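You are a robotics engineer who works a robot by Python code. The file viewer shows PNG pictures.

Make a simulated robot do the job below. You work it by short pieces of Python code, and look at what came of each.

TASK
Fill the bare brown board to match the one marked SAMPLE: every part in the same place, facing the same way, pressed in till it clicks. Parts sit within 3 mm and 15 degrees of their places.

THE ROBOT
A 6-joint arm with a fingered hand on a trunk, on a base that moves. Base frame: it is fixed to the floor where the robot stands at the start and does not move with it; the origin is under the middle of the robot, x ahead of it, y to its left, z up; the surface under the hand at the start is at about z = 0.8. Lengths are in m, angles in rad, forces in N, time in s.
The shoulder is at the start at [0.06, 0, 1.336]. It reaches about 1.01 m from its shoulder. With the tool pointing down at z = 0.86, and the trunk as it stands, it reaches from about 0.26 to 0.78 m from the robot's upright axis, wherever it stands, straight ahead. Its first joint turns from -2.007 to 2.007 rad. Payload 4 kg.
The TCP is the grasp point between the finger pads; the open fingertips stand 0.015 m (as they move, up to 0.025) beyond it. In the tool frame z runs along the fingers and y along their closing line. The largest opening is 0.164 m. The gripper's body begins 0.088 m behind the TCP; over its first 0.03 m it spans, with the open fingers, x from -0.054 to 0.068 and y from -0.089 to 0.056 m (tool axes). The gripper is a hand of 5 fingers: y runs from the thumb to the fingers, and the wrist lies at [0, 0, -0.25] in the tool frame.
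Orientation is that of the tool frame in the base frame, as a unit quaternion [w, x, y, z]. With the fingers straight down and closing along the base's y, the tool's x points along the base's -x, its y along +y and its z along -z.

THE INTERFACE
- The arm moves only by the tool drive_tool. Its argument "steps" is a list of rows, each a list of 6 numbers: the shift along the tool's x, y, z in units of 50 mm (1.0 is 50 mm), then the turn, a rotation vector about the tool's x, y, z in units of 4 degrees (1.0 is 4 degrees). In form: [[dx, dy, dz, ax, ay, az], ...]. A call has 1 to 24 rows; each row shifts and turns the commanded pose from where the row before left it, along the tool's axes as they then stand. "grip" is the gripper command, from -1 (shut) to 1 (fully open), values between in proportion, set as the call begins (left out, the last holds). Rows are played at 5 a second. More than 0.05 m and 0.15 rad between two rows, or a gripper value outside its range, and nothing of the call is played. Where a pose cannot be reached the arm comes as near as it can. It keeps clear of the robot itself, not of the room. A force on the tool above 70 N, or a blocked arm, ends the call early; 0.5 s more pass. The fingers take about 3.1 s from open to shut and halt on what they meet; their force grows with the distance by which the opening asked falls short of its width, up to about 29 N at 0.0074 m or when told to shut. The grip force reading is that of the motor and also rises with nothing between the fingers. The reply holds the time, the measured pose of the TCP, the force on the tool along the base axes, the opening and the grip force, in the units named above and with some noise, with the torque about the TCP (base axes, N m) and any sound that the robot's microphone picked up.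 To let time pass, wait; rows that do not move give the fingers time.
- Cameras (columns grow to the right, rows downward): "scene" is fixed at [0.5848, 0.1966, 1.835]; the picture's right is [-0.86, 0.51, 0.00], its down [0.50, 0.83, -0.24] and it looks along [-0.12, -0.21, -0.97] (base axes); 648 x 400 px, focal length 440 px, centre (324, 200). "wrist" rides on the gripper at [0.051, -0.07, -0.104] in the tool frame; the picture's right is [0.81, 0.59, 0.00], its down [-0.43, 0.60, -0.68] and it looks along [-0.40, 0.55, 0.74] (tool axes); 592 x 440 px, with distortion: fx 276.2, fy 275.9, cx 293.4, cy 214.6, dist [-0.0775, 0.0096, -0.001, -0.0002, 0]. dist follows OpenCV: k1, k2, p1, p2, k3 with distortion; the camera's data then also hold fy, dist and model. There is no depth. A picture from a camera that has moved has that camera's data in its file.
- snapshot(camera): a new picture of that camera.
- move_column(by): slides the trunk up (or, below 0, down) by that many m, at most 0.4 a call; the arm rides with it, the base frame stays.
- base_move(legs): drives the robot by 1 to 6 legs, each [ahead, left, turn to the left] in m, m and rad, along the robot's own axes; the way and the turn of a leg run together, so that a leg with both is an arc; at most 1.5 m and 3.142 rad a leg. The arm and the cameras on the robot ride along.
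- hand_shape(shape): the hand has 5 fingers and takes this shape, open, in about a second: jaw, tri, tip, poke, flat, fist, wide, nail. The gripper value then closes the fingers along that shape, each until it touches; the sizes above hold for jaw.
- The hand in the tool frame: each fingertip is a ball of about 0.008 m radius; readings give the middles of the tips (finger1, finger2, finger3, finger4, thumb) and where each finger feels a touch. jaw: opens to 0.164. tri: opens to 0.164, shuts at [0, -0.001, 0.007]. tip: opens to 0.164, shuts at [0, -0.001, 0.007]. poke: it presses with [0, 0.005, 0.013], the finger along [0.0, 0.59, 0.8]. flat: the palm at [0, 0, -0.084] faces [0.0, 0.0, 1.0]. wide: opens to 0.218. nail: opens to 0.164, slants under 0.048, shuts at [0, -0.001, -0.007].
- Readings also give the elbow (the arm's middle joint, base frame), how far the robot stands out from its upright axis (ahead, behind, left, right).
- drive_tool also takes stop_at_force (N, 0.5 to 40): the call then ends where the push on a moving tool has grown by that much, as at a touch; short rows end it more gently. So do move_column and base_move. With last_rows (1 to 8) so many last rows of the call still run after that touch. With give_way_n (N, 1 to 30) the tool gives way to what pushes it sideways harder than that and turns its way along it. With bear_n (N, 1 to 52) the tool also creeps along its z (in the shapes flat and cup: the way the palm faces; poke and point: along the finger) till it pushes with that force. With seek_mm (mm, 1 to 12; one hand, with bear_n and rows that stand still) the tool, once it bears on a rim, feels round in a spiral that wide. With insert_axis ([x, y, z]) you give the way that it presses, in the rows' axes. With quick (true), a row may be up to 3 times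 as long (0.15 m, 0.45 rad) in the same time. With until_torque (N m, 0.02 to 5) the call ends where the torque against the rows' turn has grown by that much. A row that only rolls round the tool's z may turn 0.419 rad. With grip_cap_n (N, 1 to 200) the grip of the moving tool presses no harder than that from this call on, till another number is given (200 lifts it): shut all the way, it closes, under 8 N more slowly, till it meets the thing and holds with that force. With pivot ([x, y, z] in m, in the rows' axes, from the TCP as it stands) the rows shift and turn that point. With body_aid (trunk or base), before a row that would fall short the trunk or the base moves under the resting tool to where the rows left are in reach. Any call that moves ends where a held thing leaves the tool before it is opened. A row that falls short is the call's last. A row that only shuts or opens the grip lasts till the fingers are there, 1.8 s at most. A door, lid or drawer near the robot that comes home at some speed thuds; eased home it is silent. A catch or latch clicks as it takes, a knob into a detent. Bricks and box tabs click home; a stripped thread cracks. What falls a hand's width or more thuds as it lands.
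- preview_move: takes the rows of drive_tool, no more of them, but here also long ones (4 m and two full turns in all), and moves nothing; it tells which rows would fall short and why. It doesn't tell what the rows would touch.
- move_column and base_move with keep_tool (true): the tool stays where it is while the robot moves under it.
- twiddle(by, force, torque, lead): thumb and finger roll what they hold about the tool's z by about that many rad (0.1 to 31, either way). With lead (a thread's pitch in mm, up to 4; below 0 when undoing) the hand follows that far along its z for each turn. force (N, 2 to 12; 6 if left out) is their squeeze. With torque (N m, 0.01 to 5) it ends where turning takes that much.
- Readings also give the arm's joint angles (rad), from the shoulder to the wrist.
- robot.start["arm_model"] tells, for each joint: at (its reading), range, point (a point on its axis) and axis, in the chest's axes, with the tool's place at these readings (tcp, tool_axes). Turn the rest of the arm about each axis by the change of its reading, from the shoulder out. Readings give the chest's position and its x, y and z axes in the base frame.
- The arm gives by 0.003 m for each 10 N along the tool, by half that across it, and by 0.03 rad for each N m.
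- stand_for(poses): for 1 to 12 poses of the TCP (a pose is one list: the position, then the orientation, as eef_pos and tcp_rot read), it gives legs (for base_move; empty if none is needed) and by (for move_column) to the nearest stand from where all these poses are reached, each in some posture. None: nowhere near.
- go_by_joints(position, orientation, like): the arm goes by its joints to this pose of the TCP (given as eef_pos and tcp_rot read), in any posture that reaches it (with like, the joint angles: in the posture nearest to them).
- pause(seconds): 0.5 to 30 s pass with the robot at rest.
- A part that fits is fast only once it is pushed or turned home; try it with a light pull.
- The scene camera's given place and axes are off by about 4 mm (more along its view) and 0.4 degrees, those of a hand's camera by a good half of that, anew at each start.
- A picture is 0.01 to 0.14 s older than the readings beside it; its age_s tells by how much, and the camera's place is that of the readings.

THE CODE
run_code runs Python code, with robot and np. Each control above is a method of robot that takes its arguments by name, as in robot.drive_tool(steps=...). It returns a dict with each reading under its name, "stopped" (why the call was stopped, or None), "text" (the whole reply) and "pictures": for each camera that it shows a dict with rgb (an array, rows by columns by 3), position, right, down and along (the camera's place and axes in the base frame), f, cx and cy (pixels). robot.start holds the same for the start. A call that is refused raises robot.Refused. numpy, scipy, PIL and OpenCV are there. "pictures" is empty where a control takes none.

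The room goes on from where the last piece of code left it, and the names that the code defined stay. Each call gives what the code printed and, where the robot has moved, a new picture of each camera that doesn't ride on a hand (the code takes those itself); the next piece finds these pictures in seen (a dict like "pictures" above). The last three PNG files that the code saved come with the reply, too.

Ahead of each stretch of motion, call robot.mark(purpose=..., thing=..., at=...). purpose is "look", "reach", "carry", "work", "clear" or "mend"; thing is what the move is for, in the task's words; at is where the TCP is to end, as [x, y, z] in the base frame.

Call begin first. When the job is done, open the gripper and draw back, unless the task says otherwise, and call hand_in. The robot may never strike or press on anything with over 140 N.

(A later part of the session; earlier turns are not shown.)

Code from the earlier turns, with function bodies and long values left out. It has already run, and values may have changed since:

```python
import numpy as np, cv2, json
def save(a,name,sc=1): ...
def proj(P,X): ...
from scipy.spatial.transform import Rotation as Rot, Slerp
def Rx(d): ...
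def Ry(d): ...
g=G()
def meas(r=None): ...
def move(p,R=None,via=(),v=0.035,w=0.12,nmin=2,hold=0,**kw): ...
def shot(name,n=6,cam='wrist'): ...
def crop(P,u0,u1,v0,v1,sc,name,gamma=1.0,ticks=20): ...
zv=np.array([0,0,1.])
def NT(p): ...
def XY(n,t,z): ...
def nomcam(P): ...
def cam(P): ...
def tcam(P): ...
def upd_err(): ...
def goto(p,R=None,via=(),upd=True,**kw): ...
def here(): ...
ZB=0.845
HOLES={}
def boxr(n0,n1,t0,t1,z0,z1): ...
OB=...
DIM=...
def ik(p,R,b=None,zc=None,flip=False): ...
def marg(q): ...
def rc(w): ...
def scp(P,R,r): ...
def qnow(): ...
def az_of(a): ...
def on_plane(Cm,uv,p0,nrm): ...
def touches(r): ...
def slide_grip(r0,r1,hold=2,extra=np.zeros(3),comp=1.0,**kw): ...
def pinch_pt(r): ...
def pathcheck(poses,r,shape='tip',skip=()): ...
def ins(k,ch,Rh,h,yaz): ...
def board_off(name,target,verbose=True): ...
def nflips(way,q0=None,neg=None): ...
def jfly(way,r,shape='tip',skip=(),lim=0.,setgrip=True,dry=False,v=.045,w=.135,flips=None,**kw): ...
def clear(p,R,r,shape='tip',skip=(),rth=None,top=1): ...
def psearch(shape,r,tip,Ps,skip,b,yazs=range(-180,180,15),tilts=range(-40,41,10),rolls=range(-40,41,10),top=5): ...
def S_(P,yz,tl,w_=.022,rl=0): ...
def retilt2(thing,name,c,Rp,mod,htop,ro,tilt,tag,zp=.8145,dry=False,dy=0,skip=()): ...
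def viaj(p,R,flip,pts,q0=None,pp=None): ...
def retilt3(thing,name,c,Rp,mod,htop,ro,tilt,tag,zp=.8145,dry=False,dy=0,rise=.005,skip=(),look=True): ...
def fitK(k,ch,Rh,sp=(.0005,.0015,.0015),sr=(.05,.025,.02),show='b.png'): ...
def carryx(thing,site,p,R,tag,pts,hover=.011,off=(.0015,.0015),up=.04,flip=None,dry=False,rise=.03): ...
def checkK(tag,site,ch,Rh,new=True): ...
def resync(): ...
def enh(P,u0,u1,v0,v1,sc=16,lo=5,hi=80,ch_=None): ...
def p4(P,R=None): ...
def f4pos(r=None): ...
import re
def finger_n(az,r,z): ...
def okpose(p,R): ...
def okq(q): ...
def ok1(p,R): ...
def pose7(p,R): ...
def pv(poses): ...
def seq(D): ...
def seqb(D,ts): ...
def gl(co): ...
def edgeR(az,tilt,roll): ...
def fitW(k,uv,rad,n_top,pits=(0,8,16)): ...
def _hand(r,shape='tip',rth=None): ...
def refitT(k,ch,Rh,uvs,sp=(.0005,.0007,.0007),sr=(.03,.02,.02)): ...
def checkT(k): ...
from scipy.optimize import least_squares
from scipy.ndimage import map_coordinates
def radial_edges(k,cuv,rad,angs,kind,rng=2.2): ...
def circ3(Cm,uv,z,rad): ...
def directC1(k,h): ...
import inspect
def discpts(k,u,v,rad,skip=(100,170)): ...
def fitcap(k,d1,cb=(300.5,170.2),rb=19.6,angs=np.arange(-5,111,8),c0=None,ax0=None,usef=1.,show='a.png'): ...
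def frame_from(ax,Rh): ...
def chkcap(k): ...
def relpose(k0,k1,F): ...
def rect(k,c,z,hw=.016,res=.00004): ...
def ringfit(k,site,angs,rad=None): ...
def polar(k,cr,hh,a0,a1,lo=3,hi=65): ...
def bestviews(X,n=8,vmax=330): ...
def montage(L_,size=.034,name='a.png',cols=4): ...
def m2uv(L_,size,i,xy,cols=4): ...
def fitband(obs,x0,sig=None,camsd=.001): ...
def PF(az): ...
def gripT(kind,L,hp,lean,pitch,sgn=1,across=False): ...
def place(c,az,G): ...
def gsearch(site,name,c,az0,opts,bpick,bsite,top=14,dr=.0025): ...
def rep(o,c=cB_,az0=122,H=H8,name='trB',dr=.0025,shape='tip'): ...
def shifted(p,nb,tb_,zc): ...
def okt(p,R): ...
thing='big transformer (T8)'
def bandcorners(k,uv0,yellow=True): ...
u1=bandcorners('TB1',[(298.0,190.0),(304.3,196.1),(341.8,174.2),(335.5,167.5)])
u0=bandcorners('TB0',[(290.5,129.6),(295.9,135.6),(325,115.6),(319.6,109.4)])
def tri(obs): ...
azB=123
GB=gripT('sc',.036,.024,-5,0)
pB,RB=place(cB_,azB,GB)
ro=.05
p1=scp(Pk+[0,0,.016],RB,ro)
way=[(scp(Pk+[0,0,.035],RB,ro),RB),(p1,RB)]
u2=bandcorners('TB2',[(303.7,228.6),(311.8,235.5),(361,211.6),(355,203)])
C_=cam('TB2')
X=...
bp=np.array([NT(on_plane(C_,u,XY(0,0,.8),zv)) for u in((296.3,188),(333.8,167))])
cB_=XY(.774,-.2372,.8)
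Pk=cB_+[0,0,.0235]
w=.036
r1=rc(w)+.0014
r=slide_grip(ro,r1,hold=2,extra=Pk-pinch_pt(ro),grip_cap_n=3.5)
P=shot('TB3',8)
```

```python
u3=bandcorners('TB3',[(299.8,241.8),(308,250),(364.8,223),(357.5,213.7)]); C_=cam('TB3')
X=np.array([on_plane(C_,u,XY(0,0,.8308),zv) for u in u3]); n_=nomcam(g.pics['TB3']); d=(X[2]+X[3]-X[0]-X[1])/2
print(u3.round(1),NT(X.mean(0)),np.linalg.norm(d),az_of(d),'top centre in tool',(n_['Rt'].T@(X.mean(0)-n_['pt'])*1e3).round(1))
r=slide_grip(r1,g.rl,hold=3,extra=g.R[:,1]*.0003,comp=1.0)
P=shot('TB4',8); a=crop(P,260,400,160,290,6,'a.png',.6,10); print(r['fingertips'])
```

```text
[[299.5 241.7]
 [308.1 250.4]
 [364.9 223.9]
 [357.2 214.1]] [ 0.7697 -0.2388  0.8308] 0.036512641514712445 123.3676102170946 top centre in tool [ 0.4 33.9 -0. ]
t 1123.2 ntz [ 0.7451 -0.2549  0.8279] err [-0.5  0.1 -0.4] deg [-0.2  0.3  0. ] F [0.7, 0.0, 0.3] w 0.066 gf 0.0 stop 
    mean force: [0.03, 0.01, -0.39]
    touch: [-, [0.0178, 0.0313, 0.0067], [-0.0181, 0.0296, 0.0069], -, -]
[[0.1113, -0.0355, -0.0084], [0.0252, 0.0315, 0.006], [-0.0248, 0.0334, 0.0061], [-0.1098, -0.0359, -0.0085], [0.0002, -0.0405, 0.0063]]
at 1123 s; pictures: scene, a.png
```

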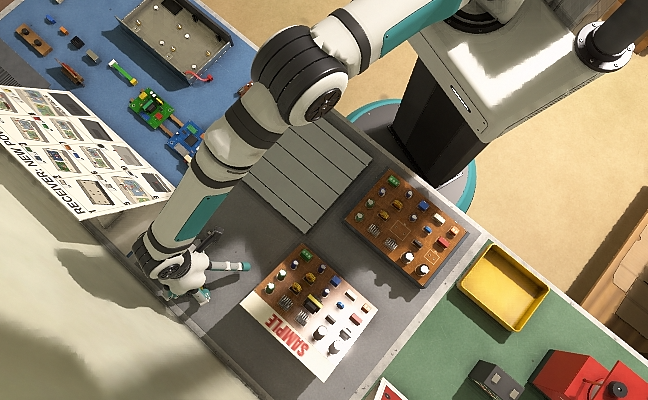

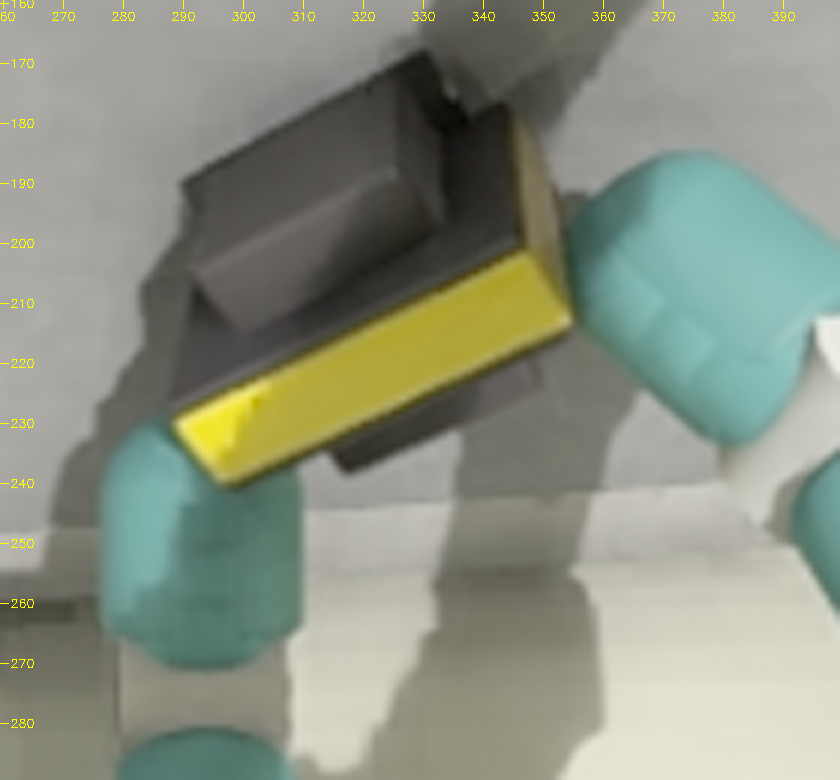

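```python
u4=bandcorners('TB4',[(288.3,230),(297,240.3),(354.7,212.5),(347,200.8)]); print(u4.round(1))
u2=np.array([[303.6,228.8],[311.6,235.4],[360.8,211.2],[355.3,203.3]])
OBS={'TB1':dict(b=u1,f=[(293.2,160.3),(320.3,142.3)],c=[(299.3,173.6),(320,160.5)],e=(330.3,147.5)),
     'TB2':dict(b=u2,f=[(296.3,188),(334.3,167.6)],c=[(305.5,208.5),(334.5,192)],e=(346.8,173.8)),
     'TB3':dict(b=u3,f=[(296,198),(336.5,176)],c=[(303,217.5),(335,200.5)],e=(350.5,184)),
     'TB4':dict(b=u4,f=[(289.5,189.8),(330.5,167.8)],c=[(292.5,204),(325.5,187.5)],e=(344.8,177.8),k=[(317.5,238.3),(349.5,225)])}
def tpts(d,L=.0362):
    b,H,fl,fw,fz,cl,cw,cz,ez=d
    return dict(b=np.array([[-L/2,b/2,H],[-L/2,-b/2,H],[L/2,-b/2,H],[L/2,b/2,H]]),f=np.array([[-fl/2,fw/2,fz],[fl/2,fw/2,fz]]),c=np.array([[-cl/2,cw/2,cz],[cl/2,cw/2,cz]]),e=np.array([[L/2,b/2,ez]]),k=np.array([[-cl/2,-cw/2,cz],[cl/2,-cw/2,cz]]))
d0=np.array([.0085,.031,.028,.027,0,.022,.027,.025,.001]); ks=list(OBS)
def pose_of(x): return XY(*x[:3]),PF(x[3])@Rx(x[4])@Ry(x[5])
def res(x):
    T=tpts(x[:9]); o=[(x[:9]-d0)/[.001,.002,.002,.001,.0001,.002,.001,.002,.002]]
    for j,k_ in enumerate(ks):
        c,R_=pose_of(x[9+6*j:15+6*j]); C=CAMS[k_]
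        for key,uv in OBS[k_].items(): o.append((proj(C,c+T[key]@R_.T)-np.array(uv).reshape(-1,2)).ravel()/(.35 if key=='b' else .6))
    return np.concatenate(o)
CAMS={k_:cam(k_) for k_ in ks}
s=least_squares(res,np.r_[d0,np.tile([.774,-.237,.8,123,0,0],4)],loss='soft_l1',x_scale=[1e-3]*9+[1e-3]*3*1+[1]*3+([1e-3]*3+[1]*3)*3); sd=np.sqrt(np.diag(np.linalg.inv(s.jac.T@s.jac)))
print('dims',(s.x[:9]*1e3).round(1),(sd[:9]*1e3).round(1),s.cost); dB=s.x[:9].copy()
for j,k_ in enumerate(ks):
    x=s.x[9+6*j:15+6*j]; c,R_=pose_of(x); n_=nomcam(g.pics[k_]); print(k_,x[:3].round(4),x[3:].round(1),'sd',sd[12+6*j:15+6*j].round(1),'in tool base',(n_['Rt'].T@(c-n_['pt'])*1e3).round(1),'at 23.5',(n_['Rt'].T@(c+R_[:,2]*.0235-n_['pt'])*1e3).round(1))
```

```text
[[288.  230.1]
 [296.9 240.6]
 [355.  213.3]
 [347.2 201.4]]
dims [ 8.5 27.5 28.5 27.7  0.  20.7 26.5 20.4  0.2] [0.2 0.6 0.4 0.8 0.1 0.3 0.5 0.7 0.8] 19.31013077721904
TB1 [ 0.7728 -0.2377  0.8043] [122.2   1.3   1.1] sd [0.9 1.5 1. ] in tool base [-12.7  48.2 104. ] at 23.5 [-12.1  50.8  80.7]
TB2 [ 0.7774 -0.2371  0.7994] [122.4   0.6   0.5] sd [1.  1.4 0.9] in tool base [-2.1 39.5 46. ] at 23.5 [-1.9 41.8 22.6]
TB3 [ 0.7725 -0.2371  0.8039] [122.7  -7.7   0.6] sd [0.7 1.1 0.7] in tool base [ 0.3 34.9 27.1] at 23.5 [ 0.6 33.7  3.6]
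TB4 [ 0.7718 -0.2381  0.8028] [121.5 -16.2   0.3] sd [0.5 0.9 0.6] in tool base [-0.5 29.3 27.8] at 23.5 [-0.2 24.7  4.7]
at 1123 s; pictures: none, as the robot has not moved
```

```python
x4=s.x[9+18:15+18]; c4,R4=pose_of(x4); Pk=c4+R4[:,2]*.0213; ro=.0475
print(NT(Pk),NT(pinch_pt(g.rl)),clear(scp(Pk,RB,ro),RB,ro,skip=('ltrB',),top=3))
robot.mark(purpose='mend',thing=thing,at=list(scp(Pk,RB,rc(w))))
upd_err()
r=slide_grip(g.rl,ro,hold=1,comp=1.0)
r=goto(scp(Pk,RB,ro),RB,v=.004,stop_at_force=2.5,hold=1)
P=shot('TB5',8); a=crop(P,260,400,160,290,6,'a.png',.6,10); print(r['fingertips'])
```

```text
[ 0.7666 -0.2411  0.8232] [ 0.7732 -0.2371  0.8242] [(8.7, 'table', 'th'), (11.5, 'ltrS', 'th'), (27.9, 'wall', 'f3')]
t 1124.2 ntz [ 0.7413 -0.2588  0.8265] err [ 1.3 -0.4 -0.9] deg [-0.2  0.3  0. ] F [-1.1, -0.4, 0.0] w 0.0793 gf 0.1 stop 
t 1125.4 ntz [ 0.7354 -0.2625  0.8264] err [ 1.4  0.2 -0.4] deg [-0.1  0.   0. ] F [0.6, 0.5, 0.3] w 0.0793 gf 0.1 stop 
[[0.1115, -0.0364, -0.0105], [0.0282, 0.0395, 0.0074], [-0.0277, 0.039, 0.007], [-0.1108, -0.0359, -0.0094], [-0.0002, -0.0478, 0.0061]]
at 1125 s; pictures: scene, a.png
```

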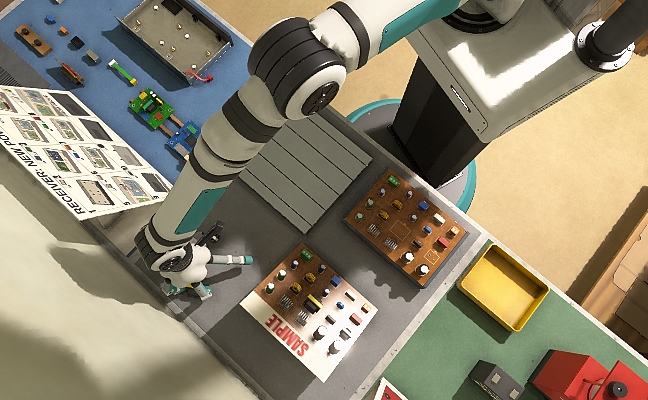

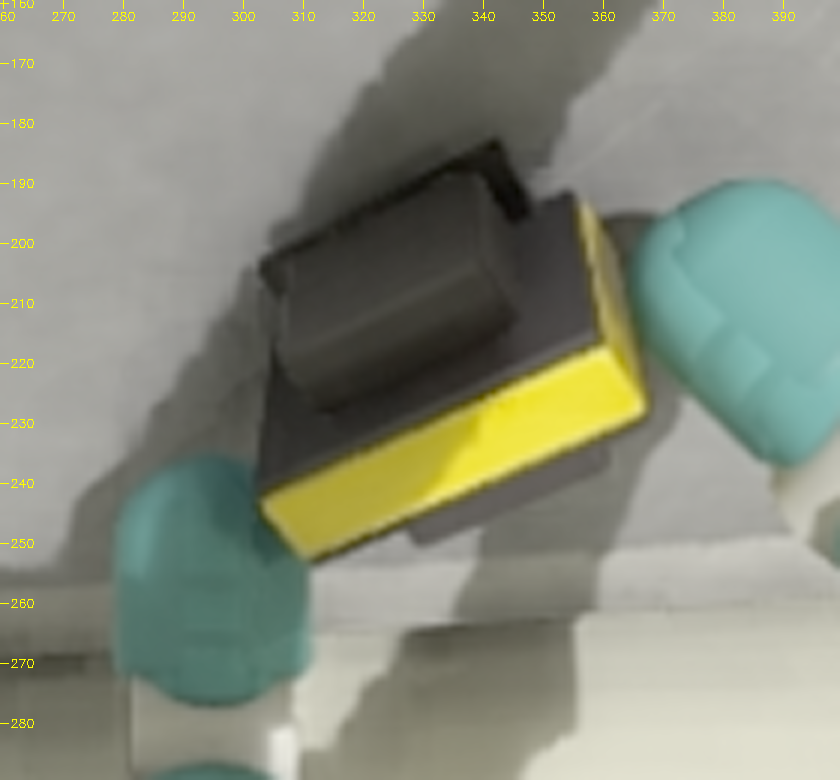

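```python
u5=bandcorners('TB5',[(302.8,243.2),(310.8,252.8),(367,227.5),(360,216.5)]); print(u5.round(1))
OBS['TB5']=dict(b=u5,f=[(302.3,203.3),(342.3,182.5)],c=[(306,218),(338,202)],e=(355.8,192.3),k=[(329,250.5),(361,236.5)])
def bundle(ks,d0,L=.0362,sig=(.001,.002,.002,.001,.0001,.002,.001,.002,.002),x0=(.772,-.238,.803,122,-10,0)):
    CAMS={k_:cam(k_) for k_ in ks}
    def res(x):
        T=tpts(x[:9],L); o=[(x[:9]-d0)/sig]
        for j,k_ in enumerate(ks):
            c,R_=pose_of(x[9+6*j:15+6*j])
            for key,uv in OBS[k_].items(): o.append((proj(CAMS[k_],c+T[key]@R_.T)-np.array(uv).reshape(-1,2)).ravel()/(.35 if key=='b' else .6))
        return np.concatenate(o)
    s=least_squares(res,np.r_[d0,np.tile(x0,len(ks))],loss='soft_l1',x_scale=[1e-3]*9+([1e-3]*3+[1]*3)*len(ks)); sd=np.sqrt(np.diag(np.linalg.inv(s.jac.T@s.jac)))
    print('dims',(s.x[:9]*1e3).round(1),(sd[:9]*1e3).round(1),round(s.cost,1)); out={}
    for j,k_ in enumerate(ks):
        x=s.x[9+6*j:15+6*j]; c,R_=pose_of(x); n_=nomcam(g.pics[k_]); out[k_]=(c,R_,n_['Rt'].T@(c-n_['pt']),n_['Rt'].T@R_)
        print(k_,x[:3].round(4),x[3:].round(1),'sd',(sd[9+6*j:12+6*j]*1e3).round(1),sd[12+6*j:15+6*j].round(1),'base in tool',(out[k_][2]*1e3).round(1),'at 21.3',((out[k_][2]+out[k_][3][:,2]*.0213)*1e3).round(1))
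    return s.x[:9],out
dB,PO=bundle(['TB1','TB2','TB3','TB4','TB5'],np.array([.0085,.028,.028,.027,0,.021,.027,.021,.001]))
```

```text
[[302.4 243.4]
 [310.4 252.9]
 [367.6 227.9]
 [360.6 217. ]]
dims [ 8.5 27.2 28.4 27.7  0.  20.8 26.6 19.9  0.2] [0.2 0.5 0.3 0.7 0.1 0.3 0.4 0.6 0.7] 21.1
TB1 [ 0.7725 -0.2378  0.8047] [122.3   1.8   0.9] sd [1.4 0.4 1.8] [1.  1.4 1. ] base in tool [-12.5  47.9 103.5] at 21.3 [-12.   50.4  82.4]
TB2 [ 0.777  -0.2372  0.7998] [122.6   1.1   0.3] sd [1.2 0.4 1.2] [1.  1.3 0.8] base in tool [-1.9 39.2 45.5] at 21.3 [-1.8 41.4 24.3]
TB3 [ 0.7721 -0.2371  0.8042] [122.9  -7.3   0.3] sd [1.  0.3 0.9] [0.7 1.  0.6] base in tool [ 0.5 34.6 26.7] at 21.3 [ 0.6 33.7  5.4]
TB4 [ 0.7715 -0.2381  0.8031] [121.6 -16.    0.2] sd [0.8 0.3 0.8] [0.5 0.9 0.5] base in tool [-0.4 29.  27.4] at 21.3 [-0.1 25.   6.5]
TB5 [ 0.7717 -0.2386  0.8037] [121.3 -15.7   0.7] sd [0.8 0.3 0.8] [0.5 1.  0.5] base in tool [ 0.2 41.4 26.4] at 21.3 [ 0.6 37.4  5.5]
at 1125 s; pictures: none, as the robot has not moved
```

```python
r1=rc(w)+.0003
r=slide_grip(ro,r1,hold=1,extra=-g.R[:,1]*.0013+np.array([0,0,.001]),comp=1.0)
r=slide_grip(r1,g.rl-.0003,hold=2,comp=.85); g.rl-=.0003
P=shot('TB6',8); a=crop(P,260,400,160,290,6,None,.6,10); print(r['fingertips'])
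ok=len(re.findall(r'\[-?0',touches(r) or ''))>=2 if isinstance(touches(r),str) else bool(touches(r)); print(ok)
save(a,'a.png')
```

```text
t 1126.2 ntz [ 0.7366 -0.2631  0.8269] err [ 0.7 -1.1 -0.6] deg [-0.2  0.1  0. ] F [-1.0, -0.4, -0.1] w 0.0736 gf 0.1 stop 
t 1127.1 ntz [ 0.7381 -0.2606  0.8273] err [-0.7 -0.7 -0.5] deg [-0.2  0.1  0. ] F [0.1, -0.6, 0.3] w 0.0663 gf 3.7 stop 
    mean force: [-0.06, 0.3, 0.11]
    touch: [-, [0.0174, 0.0315, 0.006], [-0.0175, 0.034, 0.0059], -, -]
[[0.1058, -0.0344, -0.0046], [0.0248, 0.0319, 0.0061], [-0.0254, 0.0319, 0.0062], [-0.1072, -0.0345, -0.0051], [-0.0001, -0.0385, 0.0053]]
True
at 1127 s; pictures: scene, a.png
```

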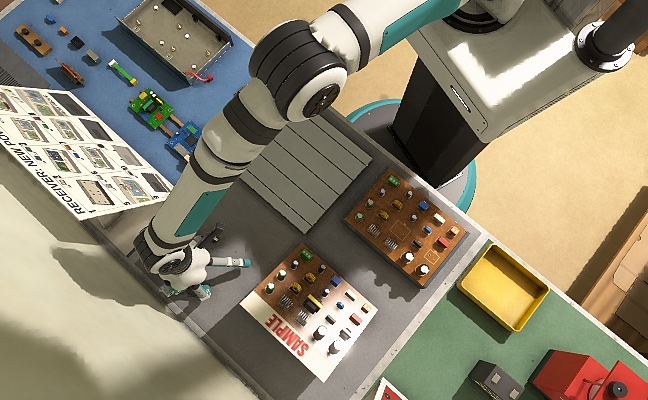

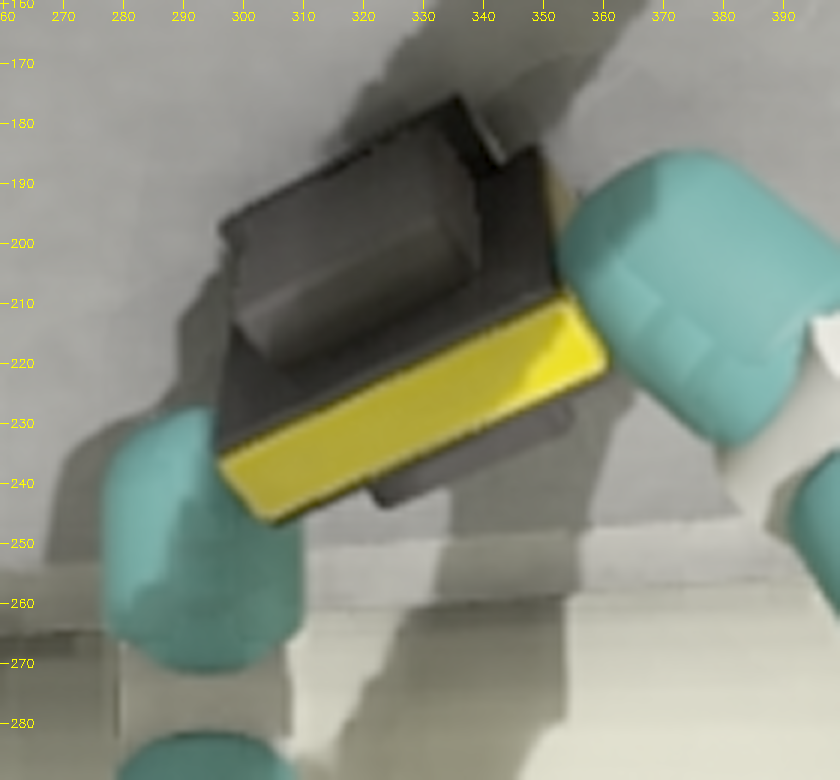

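```python
OB.pop('ltrB',None)
robot.mark(purpose='carry',thing=thing,at=list(XY(.395,.0253,.875)))
r=goto(here()+XY(-.004,0,.035),via=[(here()+[0,0,.008],g.R)],v=.01,hold=2)
P=shot('TB7',10); a=crop(P,270,390,160,270,8,'a.png',.6,10); print(r['fingertips'])
```

```text
t 1129.2 ntz [ 0.7343 -0.259   0.8617] err [-1.   0.9 -1.1] deg [-0.2  0.1  0. ] F [0.6, 0.0, -1.1] w 0.0633 gf 0.1 stop 
    mean force: [-0.04, 0.07, -0.81]
    touch: [-, [0.018, 0.0321, 0.0064], [-0.018, 0.0334, 0.007], -, -]
[[0.1135, -0.0358, -0.0106], [0.0234, 0.0328, 0.0072], [-0.0238, 0.0327, 0.0082], [-0.11, -0.0357, -0.0084], [-0.0006, -0.0395, 0.0062]]
at 1129 s; pictures: scene, a.png
```

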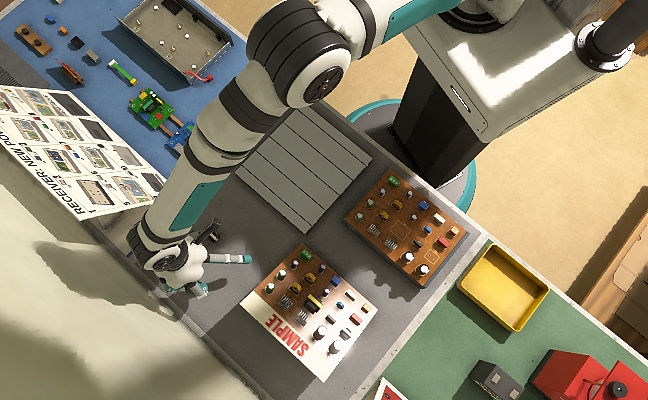

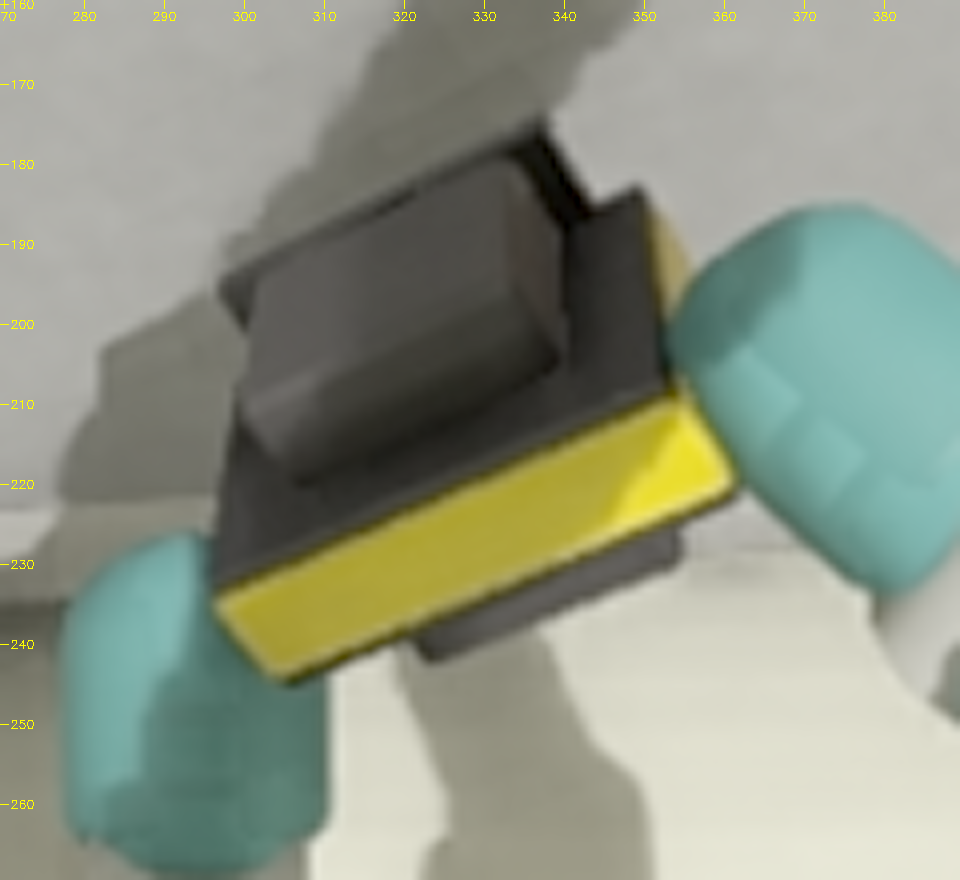

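```python
u7=bandcorners('TB7',[(296.4,234.8),(304.4,244.4),(361.4,219.4),(354.2,208.6)]); print(u7.round(1))
OBS['TB7']=dict(b=u7,f=[(296.7,194.4),(337.2,174)],c=[(300,209.4),(333,194.2)],e=(350.3,184),k=[(323.2,242.3),(354.8,229.7)])
dB,PO=bundle(['TB2','TB3','TB4','TB5','TB7'],np.array([.0085,.028,.028,.027,0,.021,.027,.021,.001]))
cbase,Rh=PO['TB7'][2],PO['TB7'][3]; HB=.0272; ch=cbase+Rh[:,2]*HB/2; DIM['T8']=(36,27.5,27.5); g.rf=g.rl
ps,R=ins('T8',ch,Rh,HB,0); ps=ps+XY(.002,.0025,0)
for dd in(g.rl+.002,rc(.036+.004)): print(clear(scp(ps-XY(.002,.0025,0)+R@[0,.809*g.rl,.007],R,dd),R,dd,top=3))
print([(ik(ps,R,flip=f).round(2),round(marg(ik(ps,R,flip=f)),2)) for f in(False,True)],qnow())
hv=ps+[0,0,.05]
w2,f2_=viaj(hv,R,False,[(.15,XY(.72,-.25,.91)),(.55,XY(.52,-.17,.95)),(.85,XY(.39,-.02,.94))])
way=w2+[(hv,R),(ps+[0,0,.016],R)]; fl=nflips(way); print(fl)
ps_=jfly(way,g.rl,flips=fl,dry=True,v=.03,w=.08); print(np.array([NT(p) for p,_ in ps_]).round(3)); print(g.Qr.round(2)[::3]); print(pathcheck([(p-[0,0,.02],R_) for p,R_ in ps_[:-4]],g.rl))
```

```text
[[295.8 235. ]
 [304.4 245.3]
 [361.9 219.8]
 [354.6 208.9]]
dims [ 8.5 27.5 28.5 27.8  0.  20.8 26.8 20.   0.3] [0.1 0.5 0.3 0.7 0.1 0.2 0.3 0.5 0.7] 19.5
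TB2 [ 0.7776 -0.2371  0.7991] [122.4   1.1   0.5] sd [1.2 0.5 1.3] [1.  1.3 0.9] base in tool [-2.2 39.6 46.2] at 21.3 [-2.  41.8 25.1]
TB3 [ 0.7725 -0.2371  0.8038] [122.7  -7.4   0.5] sd [1.  0.3 0.9] [0.7 1.  0.6] base in tool [ 0.3 34.9 27.2] at 21.3 [ 0.5 34.   5.9]
TB4 [ 0.7719 -0.238   0.8027] [121.5 -16.2   0.3] sd [0.8 0.3 0.8] [0.5 0.8 0.5] base in tool [-0.5 29.4 27.8] at 21.3 [-0.3 25.2  6.9]
TB5 [ 0.7721 -0.2385  0.8033] [121.2 -16.    0.9] sd [0.8 0.3 0.8] [0.5 0.9 0.5] base in tool [ 0.  41.7 26.8] at 21.3 [ 0.5 37.7  5.9]
TB7 [ 0.7661 -0.2384  0.8358] [120.2 -14.6   0.2] sd [0.8 0.3 0.9] [0.5 0.9 0.6] base in tool [-0.1 35.6 29. ] at 21.3 [ 0.2 32.   8. ]
ins yaz 3.0 tilt 9.7 roll 0.9 pinch h 22.2
[(4.2, 'bD7', 'f2'), (5.2, 'bL9', 'f3'), (9.8, 'bK18', 'th')]
[(1.1, 'bD7', 'f2'), (2.0, 'bL9', 'f3'), (11.6, 'bK18', 'th')]
[(array([-0.78,  0.84,  0.  ,  2.25,  0.39,  0.22,  0.03]), np.float64(0.32)), (array([-0.78,  0.84,  0.  ,  2.25, -2.75, -0.22, -3.11]), np.float64(-0.11))] [-0.1062  1.3284  0.      1.0255  0.0926  0.7279 -0.8507]
[False, False, False, False, False]
clearance 13.9 ('bD7', 'f2') 21 / 22
every row is in reach
fingertips at the last pose, as now bent (base frame): [[0.239, 0.219, 0.915], [0.331, 0.159, 0.884], [0.348, 0.114, 0.883], [0.317, 0.01, 0.908], [0.273, 0.111, 0.897]] 22
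[[ 0.729 -0.26   0.874]
 [ 0.718 -0.26   0.892]
 [ 0.703 -0.259  0.913]
 [ 0.678 -0.249  0.922]
 [ 0.653 -0.238  0.928]
 [ 0.627 -0.227  0.934]
 [ 0.601 -0.216  0.939]
 [ 0.575 -0.205  0.945]
 [ 0.55  -0.193  0.95 ]
 [ 0.524 -0.182  0.956]
 [ 0.5   -0.167  0.959]
 [ 0.48  -0.147  0.959]
 [ 0.461 -0.125  0.958]
 [ 0.442 -0.104  0.957]
 [ 0.424 -0.082  0.956]
 [ 0.405 -0.06   0.955]
 [ 0.386 -0.039  0.953]
 [ 0.368 -0.017  0.95 ]
 [ 0.351  0.004  0.941]
 [ 0.335  0.024  0.929]
 [ 0.334  0.024  0.908]
 [ 0.334  0.024  0.898]]
[[-0.1   1.29  0.    1.08  0.1   0.72 -0.82]
 [-0.1   1.07  0.    1.39  0.13  0.64 -0.66]
 [-0.12  0.9   0.    1.69  0.16  0.58 -0.5 ]
 [-0.16  0.76  0.    1.95  0.19  0.51 -0.35]
 [-0.28  0.68  0.    2.13  0.21  0.46 -0.21]
 [-0.46  0.64  0.    2.25  0.24  0.4  -0.08]
 [-0.7   0.66  0.    2.31  0.27  0.33  0.08]
 [-0.78  0.79  0.    2.27  0.35  0.24  0.07]]
((24.6, 'ltrS', 'th'), 0)
at 1129 s; pictures: scene
```

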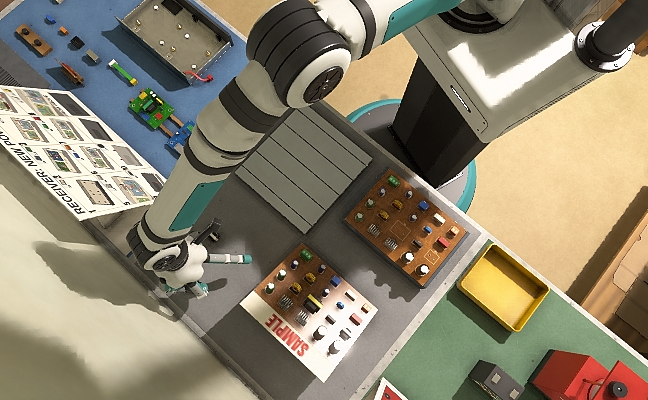

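```python
robot.mark(purpose='carry',thing=thing,at=list(ps))
r=jfly(way,g.rl,flips=fl,v=.026,w=.08,setgrip=False)
P=shot('TB8',10); do=board_off('TB8','T8'); a=crop(P,250,400,120,270,6,None,.6,10); save(a,'a.png'); print(r['fingertips'],NT(meas()[0]-ps)*1e3)
```

```text
clearance 13.9 ('bD7', 'f2') 23 / 24
t 1134.5 ntz [0.3337 0.0244 0.8967] err [ 0.5 -1.4  1.1] deg [-0.1 -0.   0.1] F [0.4, 0.1, 0.1] w 0.0628 gf 0.1 stop 
    touch: [-, [0.0174, 0.0319, 0.0065], [-0.0172, 0.0325, 0.0077], -, -]
board offset mm [1.8  1.91] [('T8', 1, [1.8, 1.9]), ('L6', -1, [1.8, 2.0])]
[[0.1135, -0.0358, -0.0106], [0.024, 0.0316, 0.008], [-0.0235, 0.0317, 0.0069], [-0.11, -0.0357, -0.0084], [-0.0006, -0.0395, 0.0062]] [ 0.0119 -1.4918 17.1114]
at 1134 s; pictures: scene, a.png
```

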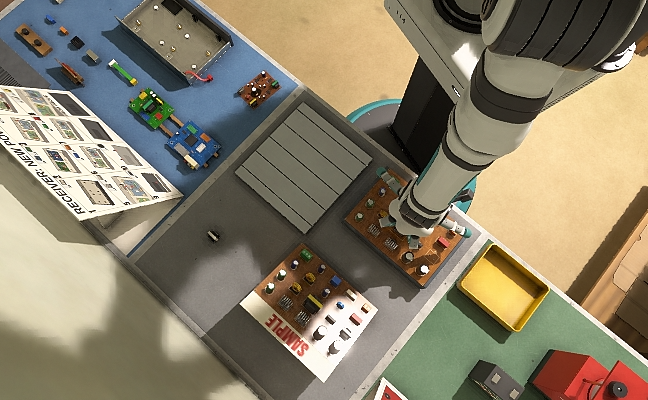

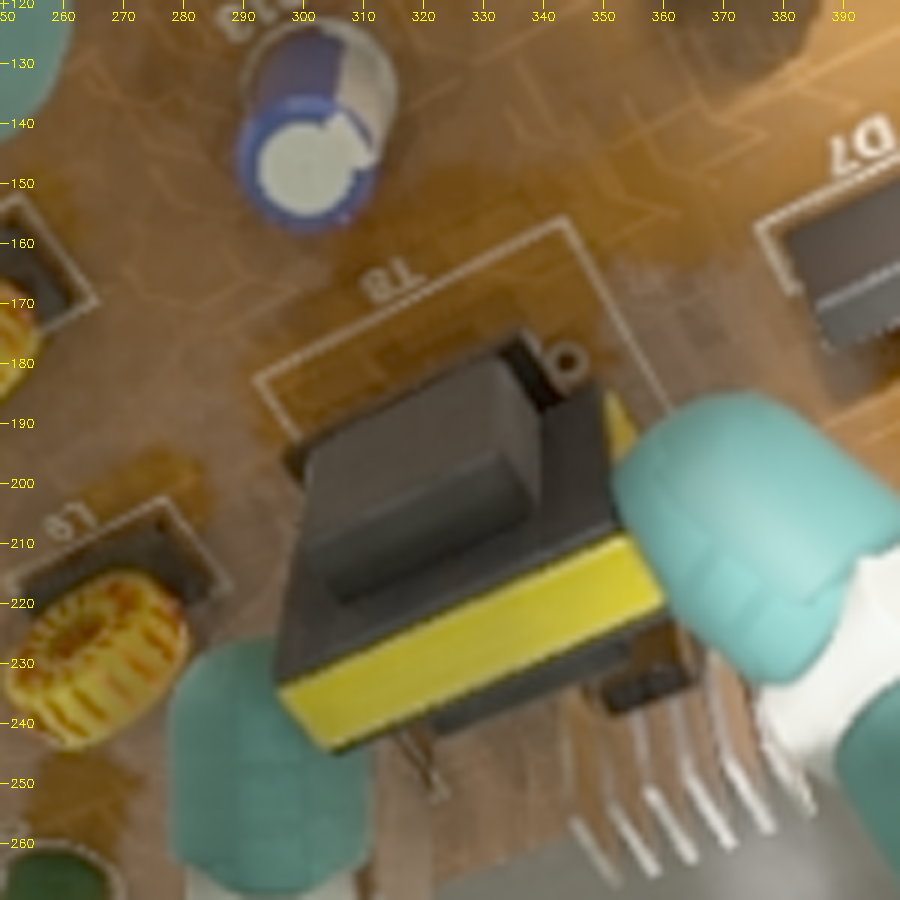

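```python
DN=['L','b','H','fl','fw','cl','cw','cz','ct','Lc']
def tedges(d):
    L,b,H,fl,fw,cl,cw,cz,ct,Lc=d
    return [((-L/2,b/2,H),(L/2,b/2,H),10),((-L/2,-b/2,H),(L/2,-b/2,H),10),((-L/2,-b/2,H),(-L/2,b/2,H),4),((L/2,-b/2,H),(L/2,b/2,H),4),
            ((L/2,b/2,H*.05),(L/2,b/2,H*.35),3),((-Lc/2,ct/2,H*.45),(-Lc/2,ct/2,H*.9),4),((-fl/2,fw/2,0),(fl/2,fw/2,0),12),((fl/2,fw/2,0),(fl/2,ct/2,0),5),((fl/2,ct/2,0),(Lc/2,ct/2,0),2),
            ((-cl/2,-cw/2,cz),(cl/2,-cw/2,cz),6),((-cl/2,cw/2,cz),(cl/2,cw/2,cz),6)]
def tsamp(d,use=None):
    A_=[];T_=[];I_=[]
    for i,(a,b,n) in enumerate(tedges(d)):
        if use is not None and i not in use: continue
        a,b=np.array(a),np.array(b)
        for f in np.linspace(.18,.82,n): A_.append(a+(b-a)*f); T_.append((b-a)/np.linalg.norm(b-a)); I_.append(i)
    return np.array(A_),np.array(T_),np.array(I_)
def tfit(ks,init,d0,sig,use=None,rngs=(2.5,1.5,1.2),show='a.png',sp=(.003,.003,.003,.1,.1,.1)):
    """init: {k:(base centre, axes) in the tool frame}"""
    Cs={k_:tcam(k_) for k_ in ks}; x=np.r_[d0,np.zeros(6*len(ks))]; nd=len(d0)
    mk=lambda x,j:(init[ks[j]][0]+x[nd+6*j:nd+6*j+3],Rot.from_rotvec(x[nd+6*j+3:nd+6*j+6]).as_matrix()@init[ks[j]][1])
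    for rg in rngs:
        data=[]; A_,T_,I_=tsamp(x[:nd],use)
        for j,k_ in enumerate(ks):
            c,R_=mk(x,j); C=Cs[k_]; W=c+A_@R_.T; uv=proj(C,W); tg=proj(C,W+T_@R_.T*1e-4)-uv; tg/=np.linalg.norm(tg,axis=1)[:,None]; nn=tg[:,::-1]*[1,-1]
            ss=np.arange(-rg,rg+.01,.1); q=uv[:,None]+nn[:,None]*ss[None,:,None]; Y=g.pics[k_]['avg'].astype(np.float32)@np.array([.3,.59,.11],np.float32)
            sm=lambda q:map_coordinates(Y,[q[...,1],q[...,0]],order=3)
            gr=np.abs(sum(sm(q+nn[:,None]*.5+tg[:,None]*e)-sm(q-nn[:,None]*.5+tg[:,None]*e) for e in(-1,0,1)))/3; jj=gr.argmax(1); ok=(jj>0)&(jj<len(ss)-1)&(gr.max(1)>3.5)
            data.append((ok,q[np.arange(len(jj)),jj],nn))
        def res(x):
            A_,_,_=tsamp(x[:nd],use); o=[(x[:nd]-d0)/sig,x[nd:]/np.tile(sp,len(ks))]
            for j,k_ in enumerate(ks): c,R_=mk(x,j); ok,q,nn=data[j]; o.append((((proj(Cs[k_],c+A_@R_.T)-q)*nn).sum(1)/.3)[ok])
            return np.concatenate(o)
        s=least_squares(res,x,loss='soft_l1',x_scale=[1e-3]*nd+([1e-3]*3+[.02]*3)*len(ks)); x=s.x
    sd=np.sqrt(np.diag(np.linalg.inv(s.jac.T@s.jac))); out={}; ims=[]
    if max(sig)>1e-5: print(dict(zip(DN,(x[:nd]*1e3).round(2).tolist())),(sd[:nd]*1e3).round(2))
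    for j,k_ in enumerate(ks):
        c,R_=mk(x,j); out[k_]=(c,R_); print(k_,'base',(c*1e3).round(2),'axis',R_[:,2].round(3),'x',R_[:,0].round(3),'sd',(sd[nd+6*j:nd+6*j+3]*1e3).round(2),np.degrees(sd[nd+6*j+3:nd+6*j+6]).round(1),'n',data[j][0].sum())
        u,v=proj(Cs[k_],c+R_[:,2]*x[2]/2).round().astype(int); hw=48; a=crop(g.pics[k_],u-hw,u+hw,v-hw,v+hw,7,None,.6,10); f=lambda p:tuple(((p-[u-hw,v-hw]+.5)*7).astype(int).tolist())
        for a_,b_,_ in tedges(x[:nd]): cv2.line(a,f(proj(Cs[k_],c+R_@np.array(a_))),f(proj(Cs[k_],c+R_@np.array(b_))),(0,255,255),1)
        for p in data[j][1][data[j][0]]: cv2.circle(a,f(p),2,(255,0,0),-1)
        ims.append(a)
    if show: save(np.hstack(ims[-3:]),show)
    return x[:nd],out
dT0=np.array([.0362,.0085,.0275,.0285,.0278,.0208,.0268,.020,.0105,.0358])
ini={k_:PO[k_][2:] for k_ in('TB3','TB4','TB5','TB7')}; ini['TB8']=PO['TB7'][2:]
dT,PT=tfit(list(ini),ini,dT0,np.array([1e-5,.001,.001,.001,.0005,.001,.0005,.001,.001,.0005]))
def wherT(k,site,c,R_,do,pin=.004):
    n_=nomcam(g.pics[k]); b=n_['pt']+n_['Rt']@c; Rw=n_['Rt']@R_; H=XY(HOLES[site][0],HOLES[site][1],ZB)+do
    print(k,'base',(NT(b-H)*1e3).round(2),'pins',(NT(b-Rw[:,2]*pin-H)*1e3).round(2),'lean',np.degrees(NT(Rw[:,2])[:2]).round(1),'yaw',round(az_of(Rw[:,0])%180-90,1)); return b-Rw[:,2]*pin-H
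wherT('TB8','T8',*PT['TB8'],do)
```

```text
{'L': 36.2, 'b': 8.38, 'H': 27.0, 'fl': 28.07, 'fw': 28.11, 'cl': 20.82, 'cw': 26.24, 'cz': 20.92, 'ct': 10.87, 'Lc': 35.95} [0.01 0.06 0.47 0.21 0.39 1.   0.14 0.41 0.43 0.33]
TB3 base [ 0.28 34.24 26.66] axis [ 0.01  -0.028 -1.   ] x [1.    0.007 0.01 ] sd [0.36 0.62 0.79] [0.6 0.5 0.5] n 66
TB4 base [-0.   28.36 26.77] axis [ 0.004 -0.183 -0.983] x [ 1.     0.024 -0.001] sd [0.24 0.44 0.57] [0.5 0.3 0.4] n 61
TB5 base [ 0.23 41.24 26.38] axis [ 0.016 -0.174 -0.985] x [0.999 0.032 0.011] sd [0.24 0.51 0.6 ] [0.6 0.4 0.4] n 66
TB7 base [ 0.25 35.12 28.46] axis [ 0.002 -0.157 -0.988] x [ 0.999  0.051 -0.006] sd [0.24 0.48 0.6 ] [0.6 0.4 0.4] n 64
TB8 base [-1.06 37.62 29.32] axis [ 0.019 -0.221 -0.975] x [0.998 0.055 0.007] sd [0.26 0.45 0.58] [0.6 0.4 0.5] n 60
TB8 base [ 2.12 -1.73 16.4 ] pins [ 2.33 -1.74 12.4 ] lean [-3.   0.2] yaw -0.1
at 1134 s; pictures: none, as the robot has not moved
```

```python
fix=np.full(10,1e-6)
_,P2=tfit(['TB7','TB8'],{'TB7':PT['TB7'],'TB8':PT['TB7']},dT,fix,rngs=(1.5,1.2))
wherT('TB8','T8',*P2['TB8'],do)
save(np.hstack([enh(dict(rgb=g.pics[k_]['avg']),288,365,165,250,10,1,70) for k_ in('TB7','TB8')]),'b.png')
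```

```text
TB7 base [ 0.23 35.11 28.44] axis [ 0.003 -0.158 -0.987] x [ 0.999  0.052 -0.005] sd [0.14 0.17 0.23] [0.2 0.3 0.4] n 64
TB8 base [-0.65 36.09 29.51] axis [ 0.007 -0.168 -0.986] x [ 0.999  0.048 -0.001] sd [0.17 0.23 0.27] [0.3 0.3 0.4] n 64
TB8 base [ 0.57 -1.4  16.48] pins [ 0.56 -1.37 12.48] lean [ 0.1 -0.4] yaw 0.2
at 1134 s; pictures: a.png, b.png
```

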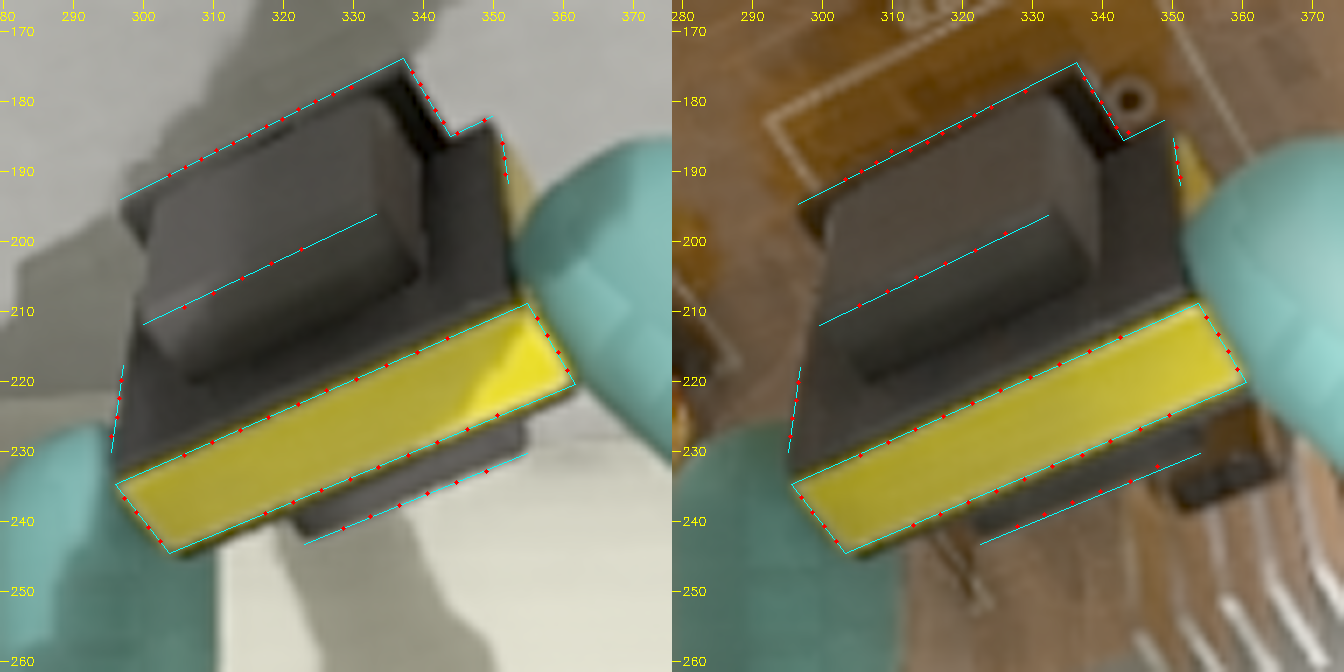

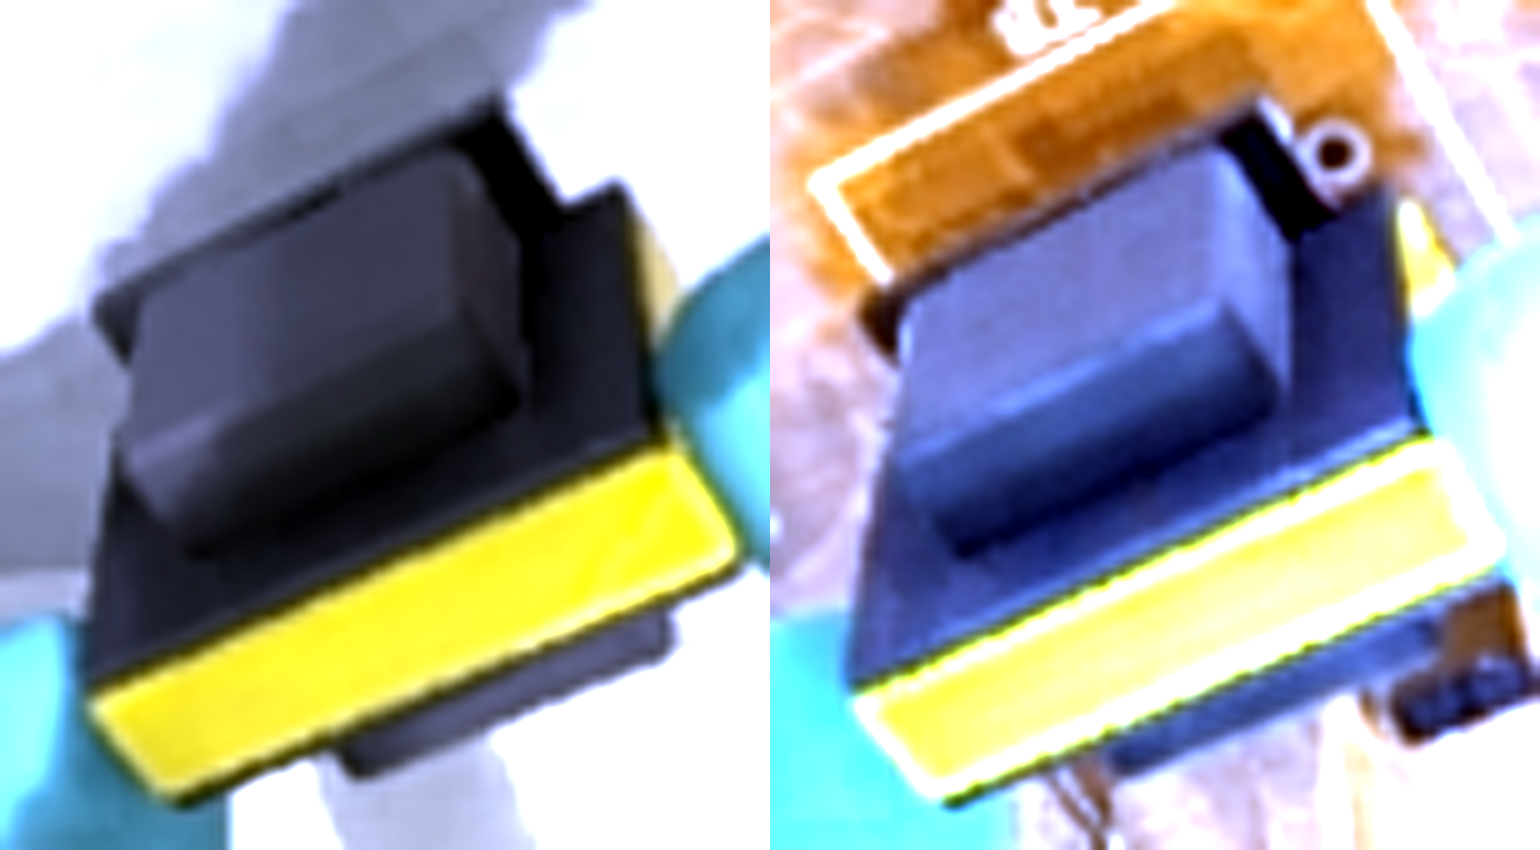

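```python
C_=cam('TB8'); oc=np.array([NT(on_plane(C_,u,XY(0,0,ZB),zv)) for u in((292.2,182.6),(343.3,155.6),(343.7,179.6))]); print(oc.round(4),np.linalg.norm(oc[1]-oc[0]))
cbase=(P2['TB7'][0]+P2['TB8'][0])/2; Rh=Rot.from_matrix([P2['TB7'][1],P2['TB8'][1]]).mean().as_matrix()
e=wherT('TB8','T8',cbase,Rh,do); en=NT(e)
r=move(g.p-XY(en[0],en[1],en[2]-.0028),g.R,via=[(g.p-XY(en[0],en[1],.004),g.R)],v=.003,stop_at_force=2.,hold=1)
def chkT(k,site,cb,Rh,d):
    P=shot(k,10); do=board_off(k,site); _,o=tfit([k],{k:(cb,Rh)},d,fix,rngs=(1.5,1.2),show='b.png',sp=(.0005,.0005,.0005,.02,.02,.02)); wherT(k,site,*o[k],do); e=wherT(k,site,cb,Rh,do)
    a=crop(P,280,375,150,250,10,None,.6,10); save(a,'a.png'); return o[k],do,e
o9,do,e=chkT('TB9','T8',cbase,Rh,dT)
```

```text
[[0.3482 0.0079 0.845 ]
 [0.3482 0.0465 0.845 ]
 [0.3634 0.039  0.845 ]] 0.038580289059959964
TB8 base [ 0.15 -0.98 17.09] pins [ 0.12 -0.95 13.09] lean [ 0.4 -0.4] yaw 0.1
t 1136.2 ntz [0.3334 0.0261 0.8856] err [-0.5  0.6 -0.8] deg [-0.  -0.1  0.1] F [0.2, -0.4, -0.5] w 0.0647 gf 0.1 stop 
    touch: [-, [0.0174, 0.0327, 0.0062], [-0.0174, 0.0336, 0.0066], -, -]
board offset mm [1.1 2. ] [('L6', -1, [1.1, 2.0])]
TB9 base [-0.2  35.58 28.53] axis [-0.016 -0.145 -0.989] x [ 0.999  0.025 -0.02 ] sd [0.16 0.26 0.24] [0.4 0.3 0.4] n 60
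TB9 base [0.49 0.73 6.43] pins [0.38 0.85 2.43] lean [ 1.5 -1.7] yaw 1.3
TB9 base [0.43 0.73 5.98] pins [0.4  0.77 1.98] lean [ 0.5 -0.6] yaw 0.1
at 1136 s; pictures: scene, b.png, a.png
```

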